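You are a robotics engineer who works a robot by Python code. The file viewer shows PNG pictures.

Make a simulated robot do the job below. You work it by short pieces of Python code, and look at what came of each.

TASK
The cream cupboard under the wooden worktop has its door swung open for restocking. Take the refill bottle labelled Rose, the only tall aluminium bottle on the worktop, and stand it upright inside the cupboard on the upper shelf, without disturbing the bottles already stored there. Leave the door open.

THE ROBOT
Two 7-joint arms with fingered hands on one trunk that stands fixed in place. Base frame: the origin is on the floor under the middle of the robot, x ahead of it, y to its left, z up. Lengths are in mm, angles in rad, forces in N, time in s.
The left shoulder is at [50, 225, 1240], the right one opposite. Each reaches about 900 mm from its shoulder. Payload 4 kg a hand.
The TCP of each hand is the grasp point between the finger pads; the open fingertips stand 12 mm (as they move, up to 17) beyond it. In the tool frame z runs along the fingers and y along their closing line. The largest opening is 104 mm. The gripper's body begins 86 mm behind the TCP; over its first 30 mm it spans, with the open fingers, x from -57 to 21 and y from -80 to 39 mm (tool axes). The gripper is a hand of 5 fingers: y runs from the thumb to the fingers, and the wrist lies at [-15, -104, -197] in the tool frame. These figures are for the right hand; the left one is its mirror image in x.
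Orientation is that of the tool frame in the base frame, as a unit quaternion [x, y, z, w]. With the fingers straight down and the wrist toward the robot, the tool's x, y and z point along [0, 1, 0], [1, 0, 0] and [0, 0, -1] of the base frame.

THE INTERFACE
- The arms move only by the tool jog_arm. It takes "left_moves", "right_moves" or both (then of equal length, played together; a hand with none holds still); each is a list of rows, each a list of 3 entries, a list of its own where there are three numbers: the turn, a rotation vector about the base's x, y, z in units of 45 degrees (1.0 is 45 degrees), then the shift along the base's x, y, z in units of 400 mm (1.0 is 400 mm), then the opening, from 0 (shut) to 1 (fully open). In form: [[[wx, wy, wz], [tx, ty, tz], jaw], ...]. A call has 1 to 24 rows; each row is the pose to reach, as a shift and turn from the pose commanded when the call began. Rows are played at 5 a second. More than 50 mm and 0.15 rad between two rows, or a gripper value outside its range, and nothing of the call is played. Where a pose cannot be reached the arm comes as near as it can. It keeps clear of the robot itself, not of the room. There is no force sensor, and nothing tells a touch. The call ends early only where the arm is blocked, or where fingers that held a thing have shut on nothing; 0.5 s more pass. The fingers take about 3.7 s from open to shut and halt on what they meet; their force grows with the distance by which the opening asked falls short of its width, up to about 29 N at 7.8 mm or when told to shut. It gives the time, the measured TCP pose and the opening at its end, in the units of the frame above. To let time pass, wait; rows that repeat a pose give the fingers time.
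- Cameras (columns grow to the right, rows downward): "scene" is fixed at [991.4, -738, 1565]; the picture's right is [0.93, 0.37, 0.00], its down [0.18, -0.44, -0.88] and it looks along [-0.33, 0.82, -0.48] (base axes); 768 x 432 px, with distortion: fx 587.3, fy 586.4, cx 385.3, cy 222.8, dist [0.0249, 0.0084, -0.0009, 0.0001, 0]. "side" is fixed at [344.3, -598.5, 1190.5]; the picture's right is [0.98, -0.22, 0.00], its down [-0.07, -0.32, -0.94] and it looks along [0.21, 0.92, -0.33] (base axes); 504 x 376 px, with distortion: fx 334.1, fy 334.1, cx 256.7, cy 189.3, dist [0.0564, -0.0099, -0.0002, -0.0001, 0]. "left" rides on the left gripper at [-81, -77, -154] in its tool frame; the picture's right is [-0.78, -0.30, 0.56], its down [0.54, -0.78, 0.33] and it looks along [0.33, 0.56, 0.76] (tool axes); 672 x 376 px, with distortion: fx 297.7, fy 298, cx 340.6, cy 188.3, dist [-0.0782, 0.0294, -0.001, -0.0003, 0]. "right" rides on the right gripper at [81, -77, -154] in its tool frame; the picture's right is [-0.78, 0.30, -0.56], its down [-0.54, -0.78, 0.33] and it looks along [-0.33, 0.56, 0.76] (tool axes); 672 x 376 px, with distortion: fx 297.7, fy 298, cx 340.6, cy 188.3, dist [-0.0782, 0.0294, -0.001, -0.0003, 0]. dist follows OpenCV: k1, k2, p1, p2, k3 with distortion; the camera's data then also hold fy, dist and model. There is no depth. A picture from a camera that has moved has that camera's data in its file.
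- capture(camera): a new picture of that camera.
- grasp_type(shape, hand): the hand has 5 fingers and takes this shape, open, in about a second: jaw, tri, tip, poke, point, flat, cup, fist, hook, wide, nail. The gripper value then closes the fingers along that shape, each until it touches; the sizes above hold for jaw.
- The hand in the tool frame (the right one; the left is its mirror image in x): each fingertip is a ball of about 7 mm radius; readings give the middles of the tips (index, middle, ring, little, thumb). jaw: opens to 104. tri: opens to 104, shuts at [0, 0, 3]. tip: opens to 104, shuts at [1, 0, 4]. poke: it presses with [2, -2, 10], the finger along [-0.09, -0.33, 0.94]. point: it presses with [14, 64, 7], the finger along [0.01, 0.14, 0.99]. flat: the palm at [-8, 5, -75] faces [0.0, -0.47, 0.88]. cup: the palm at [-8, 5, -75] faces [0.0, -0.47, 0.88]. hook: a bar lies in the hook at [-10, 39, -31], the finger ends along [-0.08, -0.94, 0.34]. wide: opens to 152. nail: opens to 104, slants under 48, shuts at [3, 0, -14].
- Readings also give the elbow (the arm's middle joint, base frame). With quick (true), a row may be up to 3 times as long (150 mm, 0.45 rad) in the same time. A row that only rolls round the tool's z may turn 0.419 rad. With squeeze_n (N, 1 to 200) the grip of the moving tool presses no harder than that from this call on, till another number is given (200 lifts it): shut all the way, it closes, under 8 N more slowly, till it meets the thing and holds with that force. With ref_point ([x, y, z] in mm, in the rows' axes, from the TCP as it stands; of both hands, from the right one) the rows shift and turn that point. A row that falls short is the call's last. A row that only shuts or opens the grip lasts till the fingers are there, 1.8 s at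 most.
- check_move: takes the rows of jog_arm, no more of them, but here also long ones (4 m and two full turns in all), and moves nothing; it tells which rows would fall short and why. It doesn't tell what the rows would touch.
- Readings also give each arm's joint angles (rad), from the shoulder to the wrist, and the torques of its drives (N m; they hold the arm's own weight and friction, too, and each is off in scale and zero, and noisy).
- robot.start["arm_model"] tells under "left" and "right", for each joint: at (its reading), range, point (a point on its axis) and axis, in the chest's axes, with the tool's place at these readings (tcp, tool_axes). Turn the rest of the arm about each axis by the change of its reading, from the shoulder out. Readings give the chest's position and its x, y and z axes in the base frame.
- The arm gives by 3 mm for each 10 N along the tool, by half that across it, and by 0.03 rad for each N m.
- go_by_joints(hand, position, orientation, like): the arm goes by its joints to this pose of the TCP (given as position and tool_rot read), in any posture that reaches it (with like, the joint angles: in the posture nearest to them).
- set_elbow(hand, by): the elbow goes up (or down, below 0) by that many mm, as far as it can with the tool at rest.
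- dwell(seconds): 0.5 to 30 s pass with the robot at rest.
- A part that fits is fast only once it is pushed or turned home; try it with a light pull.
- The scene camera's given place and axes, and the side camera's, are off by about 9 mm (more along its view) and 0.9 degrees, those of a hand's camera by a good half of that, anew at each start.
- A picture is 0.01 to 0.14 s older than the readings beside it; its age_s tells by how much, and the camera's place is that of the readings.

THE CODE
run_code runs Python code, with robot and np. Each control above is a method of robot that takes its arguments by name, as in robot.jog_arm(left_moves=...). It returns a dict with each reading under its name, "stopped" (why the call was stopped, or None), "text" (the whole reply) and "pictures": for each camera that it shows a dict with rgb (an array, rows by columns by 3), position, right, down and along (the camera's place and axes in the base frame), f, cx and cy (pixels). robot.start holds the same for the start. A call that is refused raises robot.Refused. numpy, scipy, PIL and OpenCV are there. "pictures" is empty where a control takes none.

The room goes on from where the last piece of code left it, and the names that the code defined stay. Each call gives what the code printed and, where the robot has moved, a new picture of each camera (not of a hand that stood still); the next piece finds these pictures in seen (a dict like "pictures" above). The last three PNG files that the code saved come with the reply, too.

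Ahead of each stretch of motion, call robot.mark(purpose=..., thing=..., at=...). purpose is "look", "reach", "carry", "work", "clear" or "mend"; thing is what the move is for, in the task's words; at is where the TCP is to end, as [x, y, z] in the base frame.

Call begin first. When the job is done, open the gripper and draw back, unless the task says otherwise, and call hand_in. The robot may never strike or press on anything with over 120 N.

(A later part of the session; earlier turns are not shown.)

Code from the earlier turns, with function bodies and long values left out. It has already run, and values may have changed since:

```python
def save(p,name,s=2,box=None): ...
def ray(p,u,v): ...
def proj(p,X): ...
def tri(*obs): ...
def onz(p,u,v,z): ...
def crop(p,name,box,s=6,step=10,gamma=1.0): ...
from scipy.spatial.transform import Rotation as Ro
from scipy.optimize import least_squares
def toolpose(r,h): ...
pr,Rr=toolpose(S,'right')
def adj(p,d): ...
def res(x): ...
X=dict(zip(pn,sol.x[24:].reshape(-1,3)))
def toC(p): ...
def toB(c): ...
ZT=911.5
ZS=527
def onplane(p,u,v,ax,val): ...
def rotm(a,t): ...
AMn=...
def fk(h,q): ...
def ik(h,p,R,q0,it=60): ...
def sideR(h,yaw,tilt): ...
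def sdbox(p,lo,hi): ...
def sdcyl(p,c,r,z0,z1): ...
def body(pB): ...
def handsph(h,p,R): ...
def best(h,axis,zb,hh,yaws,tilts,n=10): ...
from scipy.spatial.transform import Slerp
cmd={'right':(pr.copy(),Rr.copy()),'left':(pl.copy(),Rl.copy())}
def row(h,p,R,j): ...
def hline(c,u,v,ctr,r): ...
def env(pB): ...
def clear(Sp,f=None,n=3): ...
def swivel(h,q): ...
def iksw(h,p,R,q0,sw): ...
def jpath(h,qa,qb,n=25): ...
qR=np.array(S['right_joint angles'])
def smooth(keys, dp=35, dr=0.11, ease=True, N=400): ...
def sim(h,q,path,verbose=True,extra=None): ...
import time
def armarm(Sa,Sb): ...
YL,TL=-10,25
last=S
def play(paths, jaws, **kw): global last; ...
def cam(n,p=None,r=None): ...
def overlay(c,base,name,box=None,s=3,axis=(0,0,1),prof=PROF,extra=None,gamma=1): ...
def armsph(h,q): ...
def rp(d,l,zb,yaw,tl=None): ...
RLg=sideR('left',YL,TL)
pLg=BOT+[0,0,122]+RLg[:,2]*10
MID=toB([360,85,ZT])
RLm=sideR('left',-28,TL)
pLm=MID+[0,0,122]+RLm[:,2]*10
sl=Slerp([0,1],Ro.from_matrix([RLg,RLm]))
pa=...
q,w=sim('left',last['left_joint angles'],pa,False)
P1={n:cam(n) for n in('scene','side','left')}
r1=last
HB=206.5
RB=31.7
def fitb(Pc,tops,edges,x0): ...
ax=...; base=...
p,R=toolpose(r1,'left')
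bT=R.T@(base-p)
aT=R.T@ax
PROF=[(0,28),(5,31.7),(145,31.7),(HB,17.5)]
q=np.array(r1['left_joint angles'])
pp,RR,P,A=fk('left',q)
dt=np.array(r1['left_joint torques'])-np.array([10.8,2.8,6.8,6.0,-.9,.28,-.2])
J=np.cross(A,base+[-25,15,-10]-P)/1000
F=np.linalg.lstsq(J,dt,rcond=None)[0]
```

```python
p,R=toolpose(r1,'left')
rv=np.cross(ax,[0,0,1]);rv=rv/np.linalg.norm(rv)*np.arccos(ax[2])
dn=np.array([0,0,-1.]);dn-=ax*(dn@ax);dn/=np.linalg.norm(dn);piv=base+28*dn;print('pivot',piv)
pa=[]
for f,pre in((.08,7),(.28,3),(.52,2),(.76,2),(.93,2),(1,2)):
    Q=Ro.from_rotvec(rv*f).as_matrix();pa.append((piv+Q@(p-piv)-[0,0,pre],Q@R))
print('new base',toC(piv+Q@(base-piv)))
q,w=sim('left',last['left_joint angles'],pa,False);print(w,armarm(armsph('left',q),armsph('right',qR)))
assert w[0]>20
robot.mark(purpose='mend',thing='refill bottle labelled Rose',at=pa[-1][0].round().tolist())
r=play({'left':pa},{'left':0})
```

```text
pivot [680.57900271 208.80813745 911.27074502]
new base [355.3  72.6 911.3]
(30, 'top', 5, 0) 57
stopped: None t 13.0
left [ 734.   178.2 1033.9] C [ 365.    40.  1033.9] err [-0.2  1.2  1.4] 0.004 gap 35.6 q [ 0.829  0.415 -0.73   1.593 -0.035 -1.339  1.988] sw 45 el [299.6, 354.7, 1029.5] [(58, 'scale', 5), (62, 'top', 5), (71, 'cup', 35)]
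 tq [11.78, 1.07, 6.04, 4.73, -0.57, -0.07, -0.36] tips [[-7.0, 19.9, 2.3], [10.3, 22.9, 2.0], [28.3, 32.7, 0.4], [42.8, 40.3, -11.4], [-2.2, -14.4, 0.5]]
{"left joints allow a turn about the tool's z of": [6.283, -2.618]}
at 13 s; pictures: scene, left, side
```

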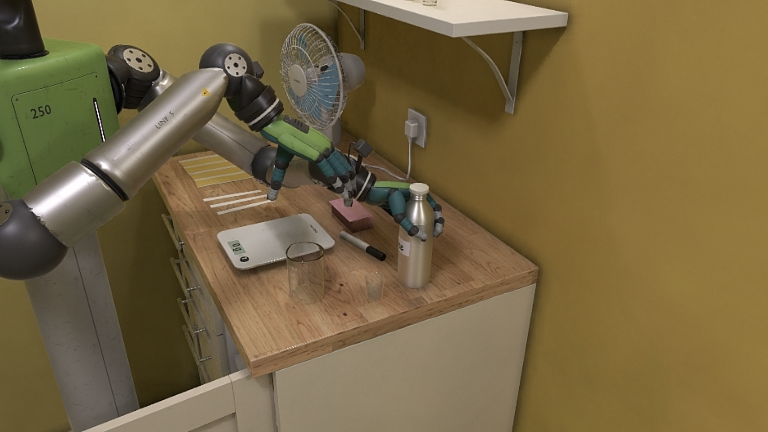

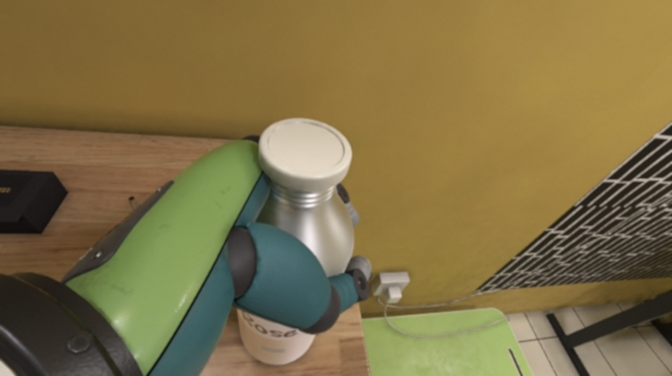

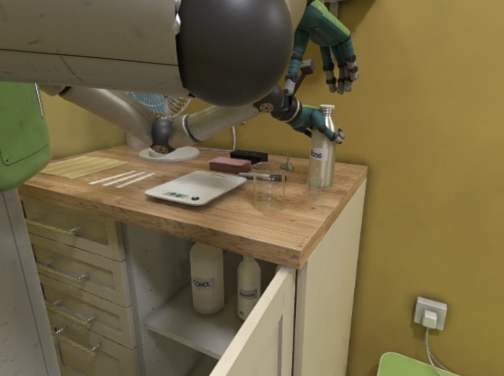

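```python
P2={n:cam(n) for n in('scene','side','left')};r2=last
top,e=tri((P2['scene'],419.3,186),(P2['side'],327.3,105.3),(P2['left'],304,147.5));print(top,toC(top),e)
MID=np.array([top[0],top[1],ZT])
overlay(P2['scene'],MID,'a.png',(360,160,480,300),6,prof=PROF)
overlay(P2['side'],MID,'b.png',(270,90,370,210),7,prof=PROF)
overlay(P2['left'],MID,'c.png',(200,100,400,376),3,prof=PROF)
```

```text
[ 703.9  193.1 1117.4] [ 357.    72.6 1117.4] [2.1, 0.4, 1.9]
at 13 s; pictures: a.png, b.png, c.png
```

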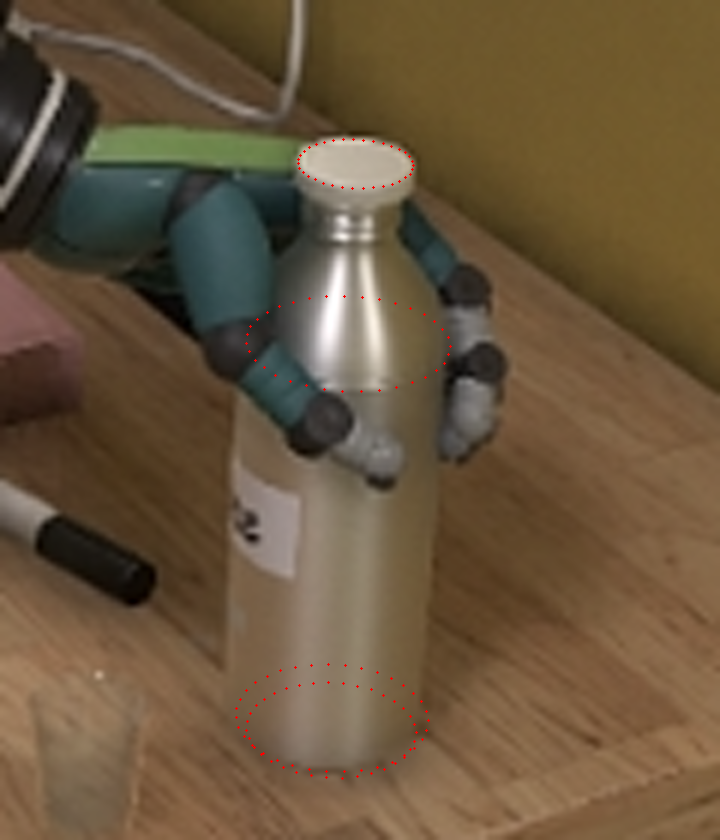

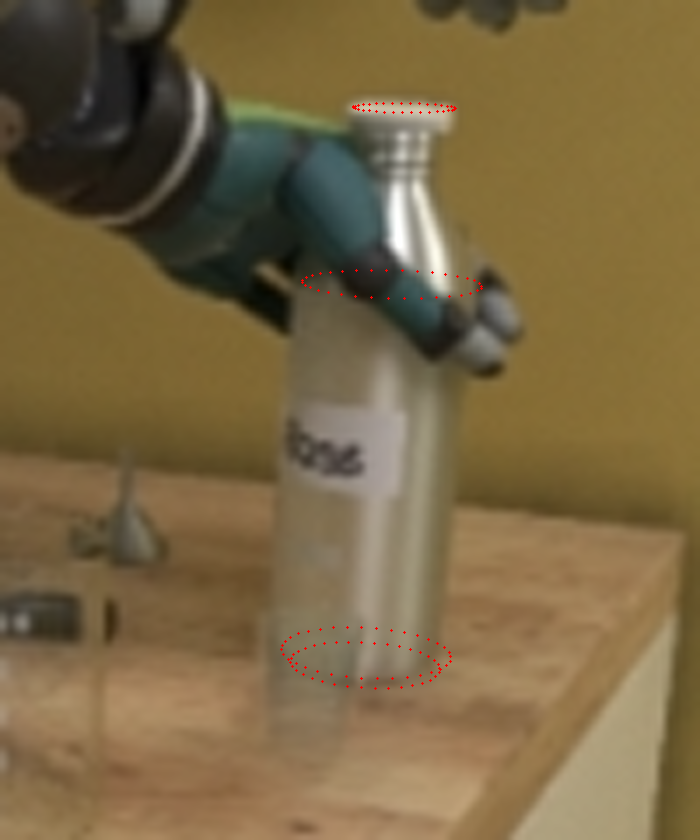

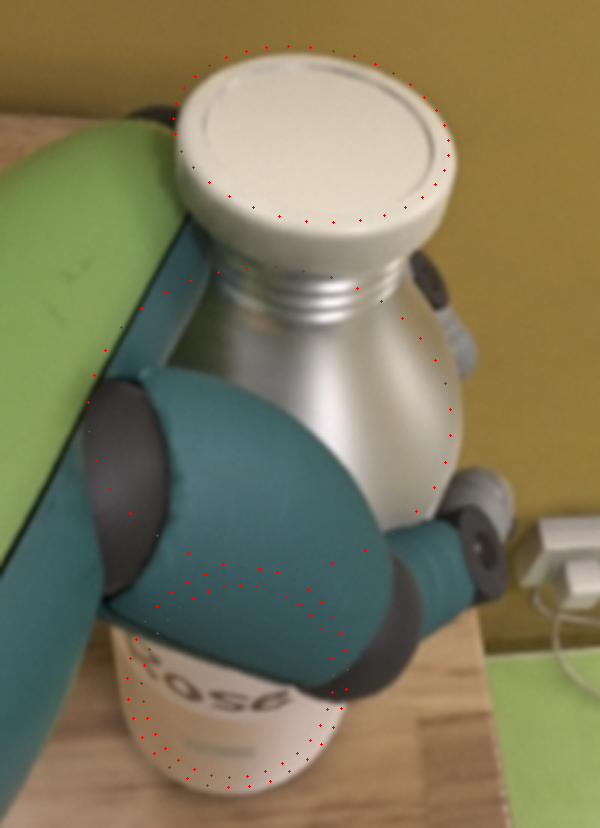

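```python
p,R=cmd['left'];zh=R[:,2]*[1,1,0];zh/=np.linalg.norm(zh);print(np.degrees(np.arctan2(zh[1],zh[0])))
Rk=Ro.from_rotvec([0,0,-.12]).as_matrix()@R
pk=p-zh*190+[0,0,75]
pa=smooth([(p,R),(p-zh*85+[0,0,25],R),(pk,Rk)],dp=32)
q,w=sim('left',last['left_joint angles'],pa,False);print(w,q.round(2),armarm(armsph('left',q),armsph('right',qR)))
BSm=np.array([[*(MID+[0,0,h]),r] for h,r in((32,32),(60,32),(90,32),(120,32),(145,32),(190,19))])
print([armarm(handsph('left',a,b)[8:14],BSm) for a,b in pa],[armarm(handsph('left',a,b)[15:],BSm) for a,b in pa])
ck=robot.check_move(left_moves=[row('left',a,b,1) for a,b in pa])['text'].split('\n')[0];print(ck)
assert w[0]>25 and ck.startswith('every')
robot.mark(purpose='clear',thing='refill bottle labelled Rose',at=pk.round().tolist())
r=play({'left':[(p,R),(p,R)]+pa},{'left':[.7,1]+[1]*len(pa)})
```

```text
-25.8009511049253
(36, 'fan', 5, 7) [ 0.57  0.87 -0.45  2.28  0.32 -1.51  1.94] 132
[13, 16, 24, 42, 65, 89, 109, 120] [12, 22, 33, 52, 77, 105, 128, 140]
every row is in reach
stopped: None t 21.2
left [ 563.7  259.6 1107.6] C [ 317.5  222.6 1107.6] err [ 0.6 -0.1  0.1] 0.002 gap 98.5 q [ 0.574  0.871 -0.445  2.274  0.316 -1.513  1.939] sw 55 el [192.0, 487.2, 1056.9] [(37, 'fan', 5), (47, 'fanb', 5), (86, 'top', 5)]
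 tq [8.29, 4.84, 7.33, 2.86, -0.83, 0.34, -0.17] tips [[-6.1, 59.4, 3.0], [10.4, 58.8, 3.8], [28.2, 59.4, 0.7], [42.6, 56.9, -19.4], [0.1, -59.3, 2.2]]
{"left joints allow a turn about the tool's z of": [6.283, -1.222]}
at 21 s; pictures: scene, left, side
```

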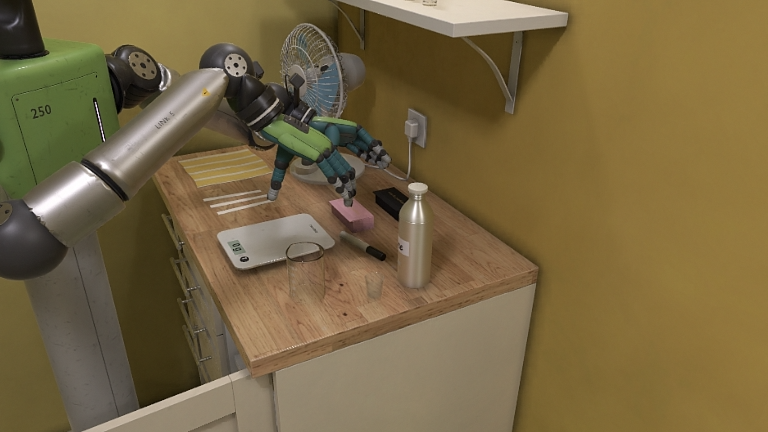

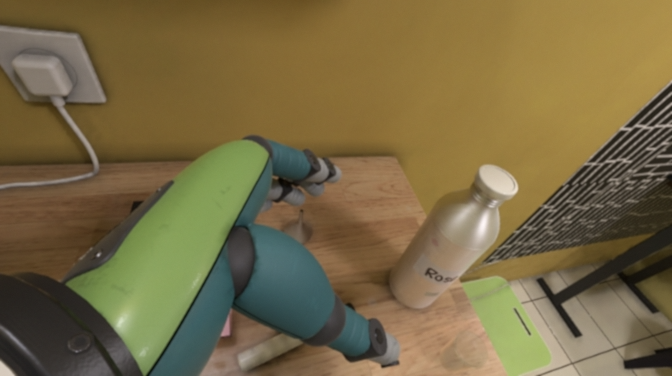

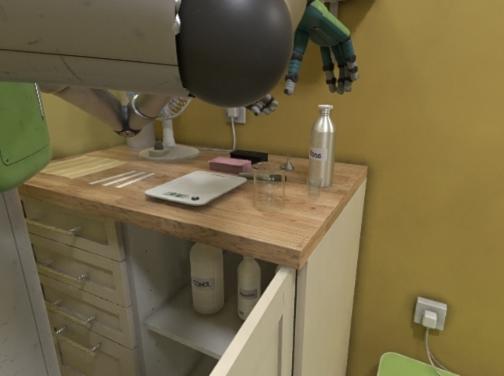

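```python
P3={n:cam(n) for n in('scene','side','left')};r3=last;raw3=dict(seen)
top,e=tri((P3['scene'],418,185.6),(P3['side'],325.5,105.3),(P3['left'],497.5,180.5));print(top,toC(top),e)
MID=np.array([top[0],top[1],ZT]);md,ml,_=toC(MID)
overlay(P3['scene'],MID,'a.png',(360,160,480,300),6,prof=PROF)
overlay(P3['side'],MID,'b.png',(270,90,370,210),7,prof=PROF)
overlay(P3['left'],MID,'c.png',(360,140,560,330),4,prof=PROF)
TR=8;HR=124;DEP=2
Rt=sideR('right',0,TR)
BS=np.array([[*(Rt.T@np.array([0,0,h-HR])-[0,0,DEP]),r] for h,r in((32,32),(70,32),(110,32),(145,32),(190,19))]+[[*(Rt.T@np.array([27*np.cos(a),27*np.sin(a),5-HR])-[0,0,DEP]),5] for a in np.arange(8)*np.pi/4])
SL=armsph('left',last['left_joint angles'])
for YG in(88,95):
  g=rp(md,ml,ZT,YG);pre=(g[0]-g[1][:,2]*70+[0,0,12],g[1])
  sl=Slerp([0,1],Ro.from_matrix([Rr,g[1]]))
  for via in([],[(np.array([665,60,1110]),sl(.7).as_matrix())]):
    pa=smooth([(pr,Rr)]+via+[pre]);q,w=sim('right',qR,pa,False);print(YG,len(pa),w,q.round(2),swivel('right',q),min(armarm(handsph('right',a,b),BSm) for a,b in pa))
  q,w=sim('right',q,smooth([pre,g]),False);print(w,q.round(2),swivel('right',q),armarm(armsph('right',q),SL),clear(armsph('right',q),body));qRg=q
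  for lp,yp in((225,78),(240,85)):
    keys=[g,rp(md-5,ml-5,ZT+55,YG),rp(270,40,ZT+80,YG+2),rp(130,15,ZT+80,97),rp(-10,60,ZT+50,102),rp(-80,125,ZT-30,102),rp(-90,185,ZT-170,92),rp(-85,215,ZS+70,yp+2),rp(-20,lp,ZS+28,yp),rp(128,lp,ZS+20,yp),rp(128,lp,ZS,yp)]
    pa=smooth(keys,dp=38);q,w=sim('right',qRg,pa,YG==95 and lp==225,BS);print(lp,yp,q.round(2),clear(armsph('right',q)),clear(armsph('right',q),body))
```

```text
[ 700.3  193.7 1117.7] [ 355.2   75.7 1117.7] [2.4, 0.8, 1.9]
88 15 (70, 'beaker', 16, 14) [ 0.82  0.1  -0.72  1.2   1.26 -0.42  0.83] 33.99366307149591 44
88 15 (70, 'beaker', 16, 14) [ 0.82  0.1  -0.7   1.2   1.25 -0.43  0.82] 33.13785163302957 44
(23, 'beaker', 14, 3) [ 0.85 -0.06 -0.74  1.    1.27 -0.34  0.73] 30.371378526214997 112 [(23, 'chest', 0), (165, 'col', 2)]
225 78 [ 0.04 -0.29  0.01  0.72  2.1  -0.75 -1.21] [(33, 'b3', 29), (46, 'b2', 29), (70, 'shelf', 28)] [(-50, 'chest', 3), (-5, 'col', 5)]
240 85 [ 0.07 -0.24 -0.08  0.7   2.07 -0.78 -1.13] [(30, 'b2', 29), (43, 'b3', 26), (70, 'shelf', 28)] [(-41, 'chest', 3), (10, 'col', 5)]
95 15 (82, 'beaker', 35, 10) [ 0.86  0.03 -0.6   1.03  1.53 -0.6   0.45] 27.65988989172818 43
95 15 (88, 'beaker', 35, 12) [ 0.86  0.03 -0.59  1.03  1.53 -0.6   0.45] 27.419528879789365 43
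(39, 'cup', 20, 3) [ 0.88 -0.12 -0.61  0.88  1.53 -0.52  0.35] 23.50945577615852 112 [(19, 'chest', 0), (164, 'col', 2)]
0 [ 356.3   76.4 1054.1] [ 0.9  -0.1  -0.64  0.92  1.49 -0.51  0.44] 0 sw 26 el [ 331. -179. 1036.] [(18, 'top', 41), (43, 'cup', 36)] [(45, 'chest', 0)]
1 [ 351.3   71.9 1091. ] [ 0.94 -0.05 -0.67  1.    1.4  -0.53  0.62] 0 sw 29 el [ 340. -193. 1046.] [(40, 'cup', 44), (55, 'top', 41)] [(52, 'chest', 0)]
2 [ 320.8   58.7 1107.6] [ 0.92  0.03 -0.66  1.13  1.39 -0.58  0.7 ] 0 sw 31 el [ 338. -224. 1040.] [(28, 'cup', 44), (72, 'top', 41)] [(60, 'chest', 0)]
3 [ 285.9   46.2 1114.4] [ 0.88  0.12 -0.65  1.24  1.4  -0.63  0.73] 0 sw 32 el [ 330. -255. 1031.] [(33, 'cup', 43), (79, 'top', 36)] [(67, 'chest', 0)]
4 [ 249.9   35.1 1115.2] [ 0.84  0.21 -0.62  1.35  1.42 -0.66  0.76] 0 sw 34 el [ 317. -285. 1021.] [(34, 'cup', 41), (66, 'beaker', 43)] [(74, 'chest', 0)]
5 [ 213.4   25.7 1115.2] [ 0.79  0.29 -0.6   1.46  1.44 -0.69  0.78] 0 sw 35 el [ 301. -314. 1013.] [(37, 'cup', 41), (53, 'beaker', 43)] [(80, 'chest', 0)]
6 [ 176.3   18.7 1115.2] [ 0.73  0.37 -0.56  1.56  1.47 -0.71  0.79] 0 sw 37 el [ 283. -343. 1006.] [(46, 'beaker', 42), (60, 'cup', 41)] [(87, 'chest', 0)]
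7 [ 138.7   16.2 1115.2] [ 0.67  0.46 -0.52  1.66  1.5  -0.72  0.8 ] 0 sw 39 el [ 261. -370. 1001.] [(47, 'beaker', 42), (71, 'door', 5)] [(94, 'chest', 0)]
8 [ 101.2   20.  1113.5] [ 0.6   0.53 -0.47  1.75  1.55 -0.73  0.8 ] 0 sw 41 el [ 237. -395.  997.] [(55, 'beaker', 36), (67, 'door', 5)] [(101, 'chest', 0)]
9 [  64.8   28.1 1107.8] [ 0.51  0.6  -0.42  1.83  1.63 -0.75  0.75] 0 sw 43 el [ 210. -417.  994.] [(65, 'door', 5), (66, 'beaker', 41)] [(107, 'chest', 0)]
10 [  30.    39.9 1099.4] [ 0.42  0.66 -0.36  1.9   1.71 -0.77  0.69] 0 sw 45 el [ 180. -435.  991.] [(64, 'top', 45), (65, 'door', 5)] [(112, 'chest', 0)]
11 [  -1.9   56.5 1088.4] [ 0.3   0.71 -0.3   1.98  1.77 -0.77  0.63] 0 sw 47 el [ 147. -450.  989.] [(53, 'top', 36), (69, 'door', 5)] [(117, 'chest', 0)]
12 [ -28.3   77.9 1072.2] [ 0.16  0.75 -0.24  2.06  1.8  -0.74  0.58] 0 sw 49 el [ 111. -460.  987.] [(36, 'top', 48), (76, 'door', 46)] [(121, 'chest', 0)]
13 [ -50.8   98.2 1049.7] [ 0.02  0.76 -0.19  2.11  1.83 -0.72  0.5 ] 0 sw 51 el [  74. -463.  984.] [(23, 'top', 48), (61, 'door', 46)] [(123, 'chest', 0)]
14 [ -69.9  116.8 1023. ] [-0.12  0.75 -0.15  2.14  1.86 -0.72  0.39] 0 sw 52 el [  40. -460.  980.] [(34, 'top', 48), (54, 'door', 46)] [(121, 'chest', 0)]
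15 [-83.3 133.1 991.9] [-0.22  0.71 -0.13  2.13  1.89 -0.72  0.26] 0 sw 52 el [  10. -450.  974.] [(47, 'top', 36), (62, 'door', 46)] [(117, 'chest', 0)]
16 [-88.8 149.4 958.4] [-0.31  0.65 -0.13  2.11  1.88 -0.7   0.15] 0 sw 50 el [ -18. -434.  967.] [(34, 'top', 31), (43, 'door', 25)] [(110, 'chest', 0)]
17 [-89.9 165.1 924.1] [-0.39  0.57 -0.15  2.08  1.86 -0.67  0.04] 0 sw 47 el [ -43. -412.  959.] [(31, 'top', 30), (32, 'door', 25)] [(100, 'chest', 0)]
18 [-89.1 178.9 889. ] [-0.45  0.49 -0.16  2.02  1.87 -0.65 -0.09] 0 sw 43 el [ -66. -386.  951.] [(30, 'top', 29), (37, 'door', 14)] [(89, 'chest', 0)]
19 [-88.5 189.5 852.8] [-0.48  0.39 -0.16  1.94  1.89 -0.65 -0.24] 0 sw 37 el [ -83. -356.  944.] [(35, 'top', 29), (53, 'door', 14)] [(76, 'chest', 0)]
20 [-89.1 197.4 815.9] [-0.51  0.3  -0.14  1.85  1.94 -0.67 -0.39] 0 sw 30 el [ -97. -325.  938.] [(59, 'top', 29), (64, 'door', 25)] [(62, 'chest', 0)]
21 [-89.5 204.3 778.8] [-0.52  0.2  -0.11  1.73  1.98 -0.7  -0.54] 0 sw 22 el [-104. -292.  932.] [(72, 'top', 40), (73, 'door', 25)] [(48, 'chest', 0)]
22 [-87.5 211.2 741.8] [-0.51  0.11 -0.08  1.6   2.03 -0.75 -0.69] 0 sw 13 el [-103. -261.  926.] [(82, 'door', 25), (88, 'top', 40)] [(34, 'chest', 0)]
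23 [-74.9 219.  707.9] [-0.47  0.03 -0.05  1.46  2.06 -0.78 -0.82] 0 sw 0 el [ -90. -233.  919.] [(91, 'door', 25), (104, 'top', 40)] [(21, 'chest', 0)]
24 [-44.1 223.4 686.9] [-0.4  -0.04 -0.05  1.34  2.07 -0.78 -0.9 ] 0 sw -13 el [ -67. -209.  910.] [(90, 'shelf', 48), (96, 'door', 25)] [(7, 'chest', 2)]
25 [ -7.9 226.7 677.7] [-0.33 -0.1  -0.06  1.25  2.06 -0.76 -0.94] 0 sw -22 el [ -43. -190.  904.] [(54, 'shelf', 48), (99, 'door', 25)] [(-6, 'chest', 2)]
26 [ 29.7 227.7 676. ] [-0.26 -0.15 -0.08  1.17  2.04 -0.73 -0.97] 0 sw -27 el [ -19. -173.  900.] [(28, 'shelf', 48), (90, 'ceil', 40)] [(-18, 'chest', 2)]
27 [ 67.5 227.6 675.3] [-0.18 -0.19 -0.08  1.09  2.04 -0.7  -1.  ] 0 sw -31 el [   7. -156.  899.] [(25, 'shelf', 41), (82, 'b3', 29)] [(-29, 'chest', 2)]
28 [105.2 226.7 674.4] [-0.1  -0.24 -0.07  0.98  2.04 -0.68 -1.05] 0 sw -34 el [  37. -139.  900.] [(24, 'shelf', 36), (51, 'b3', 29)] [(-41, 'chest', 2)]
29 [129.7 225.9 665.9] [-0.01 -0.28 -0.03  0.84  2.07 -0.7  -1.13] 0 sw -36 el [  66. -127.  904.] [(15, 'shelf', 36), (33, 'b3', 29)] [(-49, 'chest', 2)]
30 [129.7 225.9 650.7] [ 0.04 -0.29  0.01  0.72  2.1  -0.75 -1.21] 0 sw -38 el [  84. -125.  906.] [(0, 'shelf', 36), (33, 'b3', 29)] [(-51, 'chest', 2)]
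225 78 [ 0.04 -0.29  0.01  0.72  2.1  -0.75 -1.21] [(33, 'b3', 29), (46, 'b2', 29), (70, 'shelf', 28)] [(-51, 'chest', 3), (-6, 'col', 5)]
240 85 [ 0.07 -0.24 -0.08  0.7   2.06 -0.78 -1.13] [(30, 'b2', 29), (43, 'b3', 26), (70, 'shelf', 28)] [(-41, 'chest', 3), (10, 'col', 5)]
at 21 s; pictures: a.png, b.png, c.png
```

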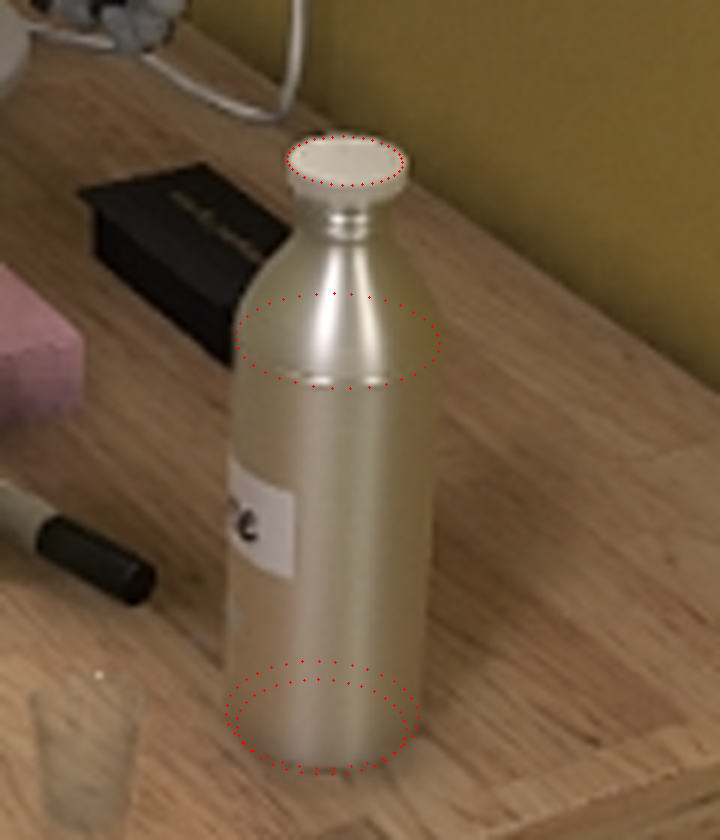

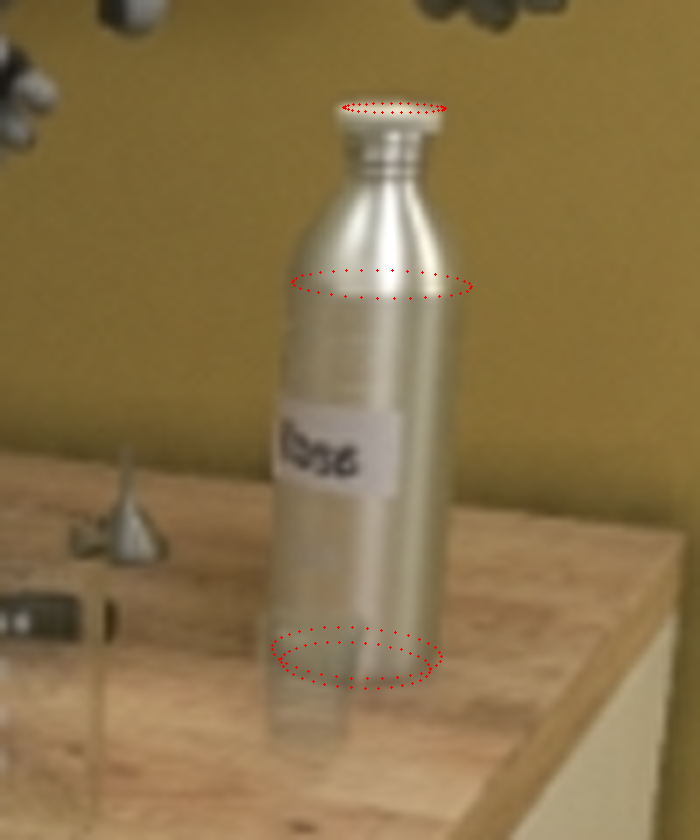

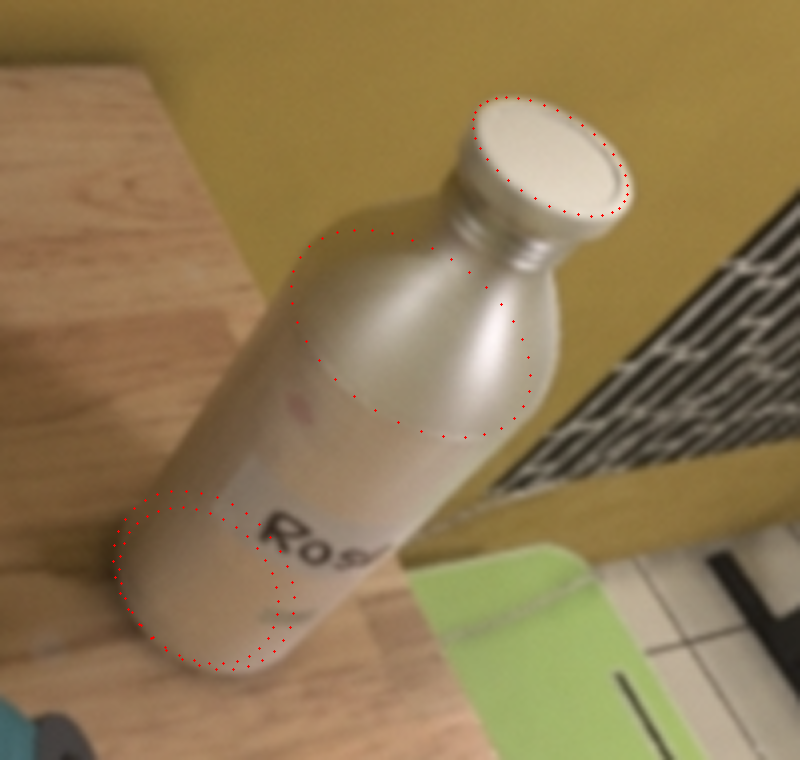

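```python
print(tri((P3['scene'],418,185.6),(P3['side'],325.5,105.3)))
def mkBS():
    Rt=sideR('right',0,TR)
    return np.array([[*(Rt.T@np.array([0,0,h-HR])-[0,0,DEP]),r] for h,r in((32,32),(70,32),(110,32),(145,32),(190,19))]+[[*(Rt.T@np.array([27*np.cos(a),27*np.sin(a),5-HR])-[0,0,DEP]),5] for a in np.arange(8)*np.pi/4])
for TR in(8,11):
 BS=mkBS()
 for YG in(90,):
  for sw in(50,60,70,80):
    g=rp(md,ml,ZT,YG);pre=(g[0]-g[1][:,2]*75+[0,0,15],g[1])
    qp,e=iksw('right',*pre,[1.1,.3,-1.2,1.2,1.5,-.3,1.],sw)
    j=jpath('right',qR,qp);bb=min(armarm(armsph('right',qR+(qp-qR)*t),BSm) for t in np.linspace(0,1,20))
    q,w=sim('right',qp,smooth([pre,g]),False);qRg=q
    print(TR,YG,sw,qp.round(2),round(e,3),j,bb,w)
    for lp,yp in((225,78),(240,85)):
      keys=[g,rp(md-5,ml-5,ZT+55,YG),rp(270,40,ZT+80,YG+2),rp(130,15,ZT+80,97),rp(-10,60,ZT+50,102),rp(-80,125,ZT-30,102),rp(-90,185,ZT-170,92),rp(-85,215,ZS+70,yp+2),rp(-20,lp,ZS+28,yp),rp(128,lp,ZS+20,yp),rp(128,lp,ZS,yp)]
      pa=smooth(keys,dp=38);q,w=sim('right',qRg,pa,False);print('    ',lp,yp,q.round(2),round(swivel('right',q)),w,clear(armsph('right',q),body,1))
```

```text
(array([ 701.1,  197.6, 1117.3]), [0.6, 0.6])
8 90 50 [ 0.95  0.21 -0.96  1.17  1.56 -0.3   0.76] 0.0 ([(80, 'beaker', 17, np.float64(1.0))], 'dev', 57, 'len', 239, 198) 10 (29, 'beaker', 14, 3)
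     225 78 [ 0.04 -0.24 -0.12  0.72  2.26 -0.71 -1.25] -30 (30, 'top', 29, 18) [(-41, 'chest', 3)]
     240 85 [ 0.08 -0.2  -0.22  0.7   2.23 -0.74 -1.17] -22 (30, 'b2', 29, 29) [(-31, 'chest', 3)]
8 90 60 [ 1.03  0.26 -1.12  1.17  1.74 -0.21  0.73] 0.0 ([(79, 'beaker', 35, np.float64(0.62))], 'dev', 65, 'len', 248, 198) 5 (29, 'beaker', 14, 3)
     225 78 [ 0.05 -0.22 -0.19  0.72  2.35 -0.69 -1.28] -26 (30, 'top', 29, 18) [(-36, 'chest', 3)]
     240 85 [ 0.08 -0.17 -0.29  0.7   2.33 -0.72 -1.2 ] -17 (30, 'b2', 29, 29) [(-25, 'chest', 3)]
8 90 70 [ 1.12  0.29 -1.3   1.17  2.09 -0.11  0.52] 0.0 ([(78, 'beaker', 35, np.float64(0.71))], 'dev', 86, 'len', 277, 198) -2 (29, 'beaker', 14, 3)
     225 78 [ 0.06 -0.18 -0.3   0.72  2.5  -0.66 -1.33] -19 (30, 'top', 29, 18) [(-27, 'chest', 3)]
     240 85 [ 0.1  -0.13 -0.41  0.7   2.48 -0.69 -1.25] -10 (30, 'b2', 29, 29) [(-17, 'chest', 3)]
8 90 80 [ 1.21  0.31 -1.44  1.17  2.86 -0.06 -0.14] 0.011 ([(80, 'beaker', 17, np.float64(0.96))], 'dev', 133, 'len', 361, 197) -4 (29, 'beaker', 14, 3)
     225 78 [ 0.08 -0.12 -0.46  0.72  2.74 -0.63 -1.43] -9 (30, 'top', 29, 18) [(-16, 'chest', 3)]
     240 85 [ 0.13 -0.08 -0.58  0.7   2.72 -0.65 -1.34] 1 (30, 'b2', 29, 29) [(-6, 'chest', 3)]
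11 90 50 [ 0.97  0.21 -0.95  1.19  1.41 -0.35  0.89] 0.0 ([(85, 'beaker', 17, np.float64(1.0))], 'dev', 46, 'len', 225, 196) 17 (35, 'beaker', 14, 3)
     225 78 [ 0.01 -0.24 -0.13  0.8   2.19 -0.64 -1.21] -30 (30, 'top', 29, 18) [(-41, 'chest', 3)]
     240 85 [ 0.04 -0.19 -0.23  0.78  2.16 -0.67 -1.12] -21 (30, 'b2', 29, 29) [(-30, 'chest', 3)]
11 90 60 [ 1.05  0.26 -1.12  1.19  1.51 -0.25  0.93] 0.0 ([(80, 'beaker', 35, np.float64(0.62))], 'dev', 49, 'len', 228, 196) 15 (35, 'beaker', 14, 3)
     225 78 [ 0.01 -0.22 -0.17  0.8   2.26 -0.62 -1.23] -27 (30, 'top', 29, 18) [(-37, 'chest', 3)]
     240 85 [ 0.05 -0.17 -0.28  0.78  2.23 -0.65 -1.15] -18 (30, 'b2', 29, 29) [(-25, 'chest', 3)]
11 90 70 [ 1.14  0.29 -1.29  1.19  1.67 -0.15  0.92] 0.0 ([(76, 'beaker', 35, np.float64(0.62))], 'dev', 57, 'len', 238, 196) 10 (35, 'beaker', 14, 3)
     225 78 [ 0.02 -0.21 -0.22  0.8   2.32 -0.61 -1.26] -25 (30, 'top', 29, 18) [(-33, 'chest', 3)]
     240 85 [ 0.06 -0.15 -0.33  0.78  2.3  -0.63 -1.17] -15 (30, 'b2', 29, 29) [(-21, 'chest', 3)]
11 90 80 [ 1.24  0.31 -1.47  1.19  2.12 -0.05  0.6 ] 0.0 ([(76, 'beaker', 35, np.float64(0.67))], 'dev', 89, 'len', 279, 196) -2 (35, 'beaker', 14, 3)
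     225 78 [ 0.03 -0.16 -0.34  0.8   2.5  -0.57 -1.33] -17 (30, 'top', 29, 18) [(-23, 'chest', 3)]
     240 85 [ 0.08 -0.1  -0.46  0.78  2.49 -0.59 -1.24] -7 (30, 'b2', 29, 29) [(-11, 'chest', 3)]
at 21 s; pictures: none, as the robot has not moved
```

```python
def sim2(h,q,path,extra=None):
    q=np.array(q);pp,RR,_,_=fk(h,q);we=(999,);wb=(999,);mq=0;em=0;lim=9;rg=AMn[h]['rg']
    for i,(p,R) in enumerate(path):
        rv=Ro.from_matrix(R@RR.T).as_rotvec();q0=q
        for t in(.5,1):q,e,er=ik(h,pp+(p-pp)*t,Ro.from_rotvec(rv*t).as_matrix()@RR,q,15)
        pp,RR=p,R;mq=max(mq,np.abs(q-q0).max());em=max(em,e);lim=min(lim,(q-rg[:,0]).min(),(rg[:,1]-q).min())
        Sp=armsph(h,q);we=min(we,clear(Sp,n=1)[0]+(i,));wb=min(wb,clear(Sp[1:],body,1)[0]+(i,))
    return q,we,wb,round(mq,2),round(em),round(lim,2)
TR=9;BS=mkBS();t0=time.time()
for YG in(85,):
  g=rp(md,ml,ZT,YG);pre=(g[0]-g[1][:,2]*70+[0,0,12],g[1])
  qRg,*w=sim2('right',qR,smooth([(pr,Rr),pre])+smooth([pre,g]));print(YG,qRg.round(2),w)
  for y1 in(70,85,100):
    for y2 in(70,85,100,115):
      for y3 in(70,85,100):
        lp,yp=235,85
        keys=[g,rp(md-5,ml-5,ZT+55,YG),rp(270,40,ZT+85,YG),rp(130,20,ZT+85,(YG+y1)/2),rp(-10,55,ZT+55,y1),rp(-80,120,ZT-30,y2),rp(-90,185,ZT-170,y3),rp(-85,220,ZS+70,(yp*2+y3)/3),rp(-20,lp,ZS+28,yp),rp(128,lp,ZS+20,yp),rp(128,lp,ZS,yp)]
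        pa=smooth(keys,dp=38);q,*w=sim2('right',qRg,pa);print(y1,y2,y3,len(pa),q.round(2),round(swivel('right',q)),w)
print(time.time()-t0)
```

```text
85 [ 0.85 -0.04 -0.79  1.05  1.   -0.3   1.02] [(17, 'beaker', 14, 18), (46, 'chest', 0, 18), np.float64(0.1), 0, np.float64(0.36)]
70 70 70 31 [ 0.23  0.04 -0.99  0.72  0.2   0.61  1.54] 27 [(32, 'beaker', 14, 0), (17, 'chest', 0, 30), np.float64(0.16), 0, np.float64(0.08)]
70 70 85 31 [ 0.26  0.05 -1.07  0.72  0.32  0.62  1.5 ] 32 [(32, 'beaker', 14, 0), (20, 'chest', 0, 30), np.float64(0.18), 0, np.float64(0.08)]
70 70 100 33 [ 0.28  0.06 -1.13  0.72  0.41  0.62  1.46] 35 [(19, 'door', 14, 20), (21, 'chest', 0, 32), np.float64(0.28), 0, np.float64(0.08)]
70 85 70 31 [ 0.28  0.06 -1.13  0.72  0.41  0.62  1.46] 35 [(32, 'beaker', 14, 0), (21, 'chest', 0, 30), np.float64(0.24), 0, np.float64(0.13)]
70 85 85 31 [ 0.3   0.07 -1.2   0.72  0.51  0.64  1.42] 40 [(32, 'beaker', 14, 0), (23, 'chest', 0, 30), np.float64(0.24), 0, np.float64(0.13)]
70 85 100 31 [ 0.31  0.08 -1.25  0.72  0.57  0.65  1.39] 42 [(19, 'door', 13, 19), (24, 'chest', 0, 30), np.float64(0.36), 0, np.float64(0.12)]
70 100 70 34 [ 0.44  0.1  -1.6   0.72  1.02  0.74  1.25] 63 [(32, 'beaker', 14, 0), (30, 'chest', 0, 33), np.float64(0.84), 0, np.float64(0.14)]
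70 100 85 33 [ 0.42  0.1  -1.55  0.72  0.97  0.72  1.26] 60 [(32, 'beaker', 14, 0), (30, 'chest', 0, 32), np.float64(0.81), 0, np.float64(0.14)]
70 100 100 33 [ 0.4   0.1  -1.5   0.72  0.91  0.71  1.28] 57 [(17, 'door', 13, 21), (29, 'chest', 0, 32), np.float64(0.81), 0, np.float64(0.14)]
70 115 70 39 [ 0.07 -0.22 -0.12  0.72  2.09 -0.75 -1.12] -27 [(32, 'beaker', 14, 0), (-37, 'chest', 2, 38), np.float64(0.76), 0, np.float64(0.14)]
70 115 85 37 [ 0.07 -0.2  -0.19  0.72  2.17 -0.73 -1.14] -22 [(31, 'door', 25, 22), (-32, 'chest', 2, 36), np.float64(0.73), 0, np.float64(0.14)]
70 115 100 36 [ 0.08 -0.19 -0.23  0.72  2.21 -0.71 -1.15] -20 [(12, 'door', 14, 23), (-29, 'chest', 2, 35), np.float64(0.69), 0, np.float64(0.14)]
85 70 70 31 [ 0.26  0.05 -1.08  0.72  0.33  0.62  1.49] 32 [(32, 'beaker', 14, 0), (20, 'chest', 0, 30), np.float64(0.23), 0, np.float64(0.09)]
85 70 85 31 [ 0.28  0.07 -1.16  0.72  0.44  0.63  1.44] 37 [(32, 'beaker', 14, 0), (22, 'chest', 0, 30), np.float64(0.23), 0, np.float64(0.09)]
85 70 100 33 [ 0.3   0.07 -1.21  0.72  0.52  0.64  1.41] 40 [(19, 'door', 14, 20), (23, 'chest', 0, 32), np.float64(0.31), 0, np.float64(0.1)]
85 85 70 31 [ 0.32  0.08 -1.26  0.72  0.58  0.65  1.39] 43 [(32, 'beaker', 14, 0), (24, 'chest', 0, 30), np.float64(0.17), 0, np.float64(0.2)]
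85 85 85 31 [ 0.34  0.09 -1.33  0.72  0.69  0.66  1.35] 47 [(32, 'beaker', 14, 0), (26, 'chest', 0, 30), np.float64(0.19), 0, np.float64(0.2)]
85 85 100 31 [ 0.35  0.09 -1.34  0.72  0.7   0.67  1.35] 48 [(18, 'door', 13, 19), (26, 'chest', 0, 30), np.float64(0.43), 0, np.float64(0.2)]
85 100 70 33 [ 0.07 -0.24 -0.09  0.72  2.05 -0.76 -1.11] -28 [(32, 'beaker', 14, 0), (-39, 'chest', 2, 32), np.float64(0.38), 0, np.float64(0.17)]
85 100 85 31 [ 0.07 -0.22 -0.14  0.72  2.11 -0.74 -1.12] -26 [(31, 'door', 25, 17), (-36, 'chest', 2, 30), np.float64(0.44), 0, np.float64(0.18)]
85 100 100 31 [ 0.07 -0.21 -0.16  0.72  2.14 -0.73 -1.13] -24 [(17, 'door', 14, 18), (-34, 'chest', 2, 30), np.float64(0.44), 0, np.float64(0.19)]
85 115 70 37 [ 0.07 -0.23 -0.09  0.72  2.05 -0.76 -1.11] -28 [(32, 'beaker', 14, 0), (-39, 'chest', 2, 36), np.float64(0.39), 0, np.float64(0.17)]
85 115 85 35 [ 0.07 -0.22 -0.14  0.72  2.11 -0.74 -1.12] -26 [(30, 'door', 25, 20), (-36, 'chest', 2, 34), np.float64(0.38), 0, np.float64(0.18)]
85 115 100 33 [ 0.07 -0.21 -0.16  0.72  2.13 -0.73 -1.13] -24 [(10, 'door', 14, 20), (-34, 'chest', 2, 32), np.float64(0.37), 0, np.float64(0.19)]
100 70 70 33 [ 0.27  0.06 -1.13  0.72  0.4   0.62  1.46] 35 [(32, 'beaker', 14, 0), (21, 'chest', 0, 32), np.float64(0.33), 0, np.float64(0.09)]
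100 70 85 33 [ 0.3   0.07 -1.21  0.72  0.52  0.64  1.41] 40 [(32, 'beaker', 14, 0), (23, 'chest', 0, 32), np.float64(0.33), 0, np.float64(0.09)]
100 70 100 35 [ 0.32  0.08 -1.26  0.72  0.59  0.65  1.38] 43 [(18, 'door', 14, 22), (24, 'chest', 0, 34), np.float64(0.33), 0, np.float64(0.1)]
100 85 70 31 [ 0.33  0.08 -1.3   0.72  0.64  0.66  1.37] 45 [(32, 'beaker', 14, 0), (25, 'chest', 0, 30), np.float64(0.19), 0, np.float64(0.21)]
100 85 85 31 [ 0.07 -0.22 -0.13  0.72  2.09 -0.75 -1.12] -26 [(32, 'beaker', 14, 0), (-37, 'chest', 2, 30), np.float64(0.33), 0, np.float64(0.18)]
100 85 100 31 [ 0.07 -0.21 -0.16  0.72  2.13 -0.74 -1.13] -25 [(20, 'door', 14, 18), (-34, 'chest', 2, 30), np.float64(0.38), 0, np.float64(0.19)]
100 100 70 33 [ 0.07 -0.24 -0.08  0.72  2.04 -0.76 -1.11] -29 [(32, 'beaker', 14, 0), (-40, 'chest', 2, 32), np.float64(0.27), 0, np.float64(0.16)]
100 100 85 31 [ 0.07 -0.23 -0.1   0.72  2.06 -0.75 -1.11] -28 [(31, 'door', 25, 17), (-38, 'chest', 2, 30), np.float64(0.17), 0, np.float64(0.17)]
100 100 100 31 [ 0.07 -0.23 -0.12  0.72  2.08 -0.75 -1.12] -27 [(17, 'door', 14, 18), (-37, 'chest', 2, 30), np.float64(0.15), 0, np.float64(0.18)]
100 115 70 35 [ 0.07 -0.24 -0.08  0.72  2.04 -0.76 -1.11] -29 [(32, 'beaker', 14, 0), (-40, 'chest', 2, 34), np.float64(0.25), 0, np.float64(0.16)]
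100 115 85 33 [ 0.07 -0.23 -0.1   0.72  2.06 -0.75 -1.11] -28 [(30, 'door', 25, 18), (-38, 'chest', 2, 32), np.float64(0.16), 0, np.float64(0.17)]
100 115 100 31 [ 0.07 -0.23 -0.12  0.72  2.08 -0.75 -1.12] -27 [(10, 'door', 14, 18), (-37, 'chest', 2, 30), np.float64(0.15), 0, np.float64(0.18)]
2.328434705734253
at 21 s; pictures: none, as the robot has not moved
```

```python
MID=np.array([701.5,196.5,ZT]);md,ml,_=toC(MID);YG=88;TR=8;BS=mkBS()
g=rp(md,ml,ZT,YG);pre=(g[0]-g[1][:,2]*70+[0,0,12],g[1])
pa=smooth([cmd['right'],pre]);q,*w=sim2('right',last['right_joint angles'],pa);print(q.round(2),w,armarm(armsph('right',q),SL))
ck=robot.check_move(right_moves=[row('right',a,b,1) for a,b in pa+[g]])['text'].split('\n')[0];print(ck)
assert w[0][0]>25 and ck.startswith('every')
robot.mark(purpose='reach',thing='refill bottle labelled Rose',at=g[0].round().tolist())
r=play({'right':pa},{'right':1})
```

```text
[ 0.83  0.1  -0.72  1.18  1.26 -0.42  0.82] [(69, 'beaker', 16, 14), (60, 'chest', 0, 14), np.float64(0.09), 0, np.float64(0.46)] 123
every row is in reach
stopped: None t 24.7
right [ 700.3  130.2 1056.3] C [ 306.6   34.8 1056.3] err [ 1.1  1.  -0.7] 0.005 gap 103.6 q [ 0.822  0.091 -0.709  1.178  1.269 -0.424  0.798] sw 33 el [318.7, -242.4, 1014.7] [(69, 'beaker', 16), (78, 'cup', 20), (91, 'door', 5)]
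 tq [20.08, -1.98, 5.59, 4.59, 0.23, 0.85, -0.09] tips [[6.3, 57.7, 2.8], [-11.6, 59.2, 4.5], [-28.4, 59.4, -0.4], [-43.0, 56.7, -19.2], [-0.2, -58.9, 2.0]]
{"right joints allow a turn about the tool's z of": [1.745, 0.0]}
at 25 s; pictures: scene, right, side
```

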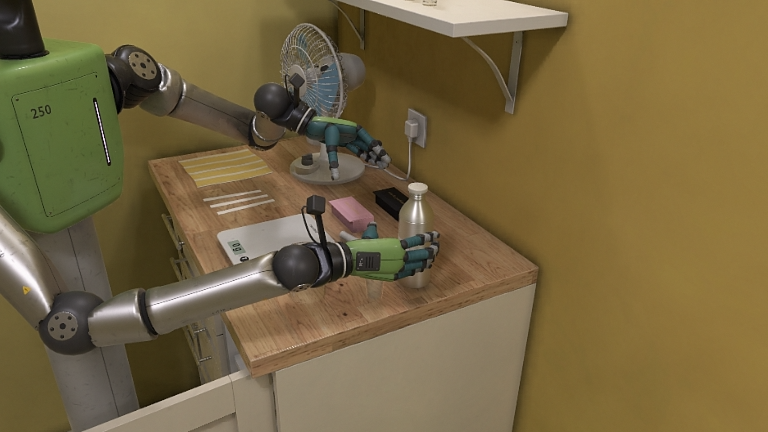

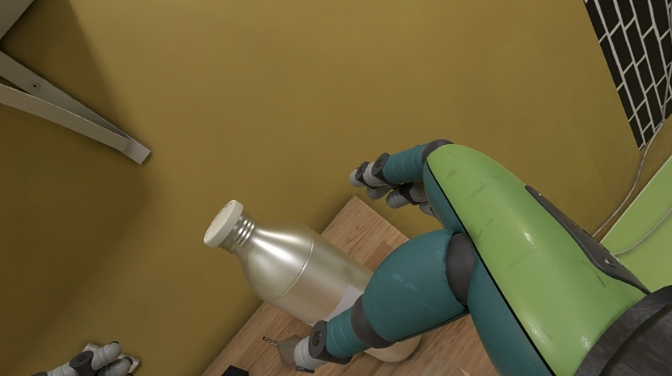

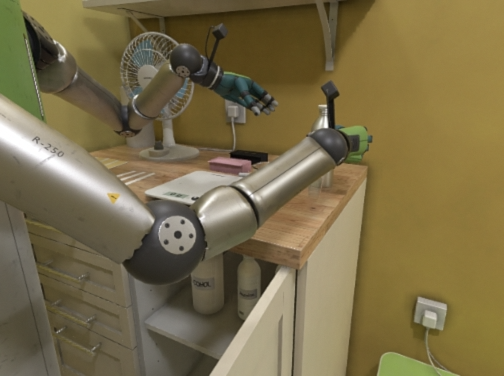

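```python
r4=last;raw4=dict(seen);raw4['left']=robot.capture(camera='left')['pictures']['left']
P4={n:cam(n,raw4[n]) for n in raw4}
p,R=toolpose(last,'right');tp=p+np.array(last['right_fingertips'])@R.T
for n in P4:print(n,proj(P4[n],tp).round(1).tolist(),proj(P4[n],[X['bc'],X['funnel']]).round(1).tolist())
ex=[tp,[X['bc'],X['funnel']]]
overlay(P4['right'],MID,'a.png',(180,140,440,376),5,prof=PROF,extra=ex)
overlay(P4['left'],MID,'b.png',(270,130,672,376),4,prof=PROF,extra=ex)
overlay(P4['scene'],MID,'c.png',(340,160,460,300),7,prof=PROF,extra=ex)
```

```text
scene [[436.0, 234.2], [436.2, 243.5], [434.5, 253.2], [428.9, 264.3], [374.7, 224.9]] [[537.9, 266.5], [422.0, 218.8]]
right [[357.7, 174.4], [374.8, 186.9], [395.0, 196.4], [426.3, 201.8], [308.6, 346.4]] [[353.8, 193.9], [262.6, 337.7]]
left [[532.6, 218.1], [523.0, 227.5], [520.1, 239.1], [529.6, 256.8], [503.9, 303.6]] [[392.7, 156.0], [298.5, 209.7]]
side [[357.5, 130.7], [357.4, 138.2], [358.3, 145.4], [360.8, 152.2], [310.7, 135.5]] [[367.5, 165.5], [287.8, 153.4]]
at 25 s; pictures: a.png, b.png, c.png
```

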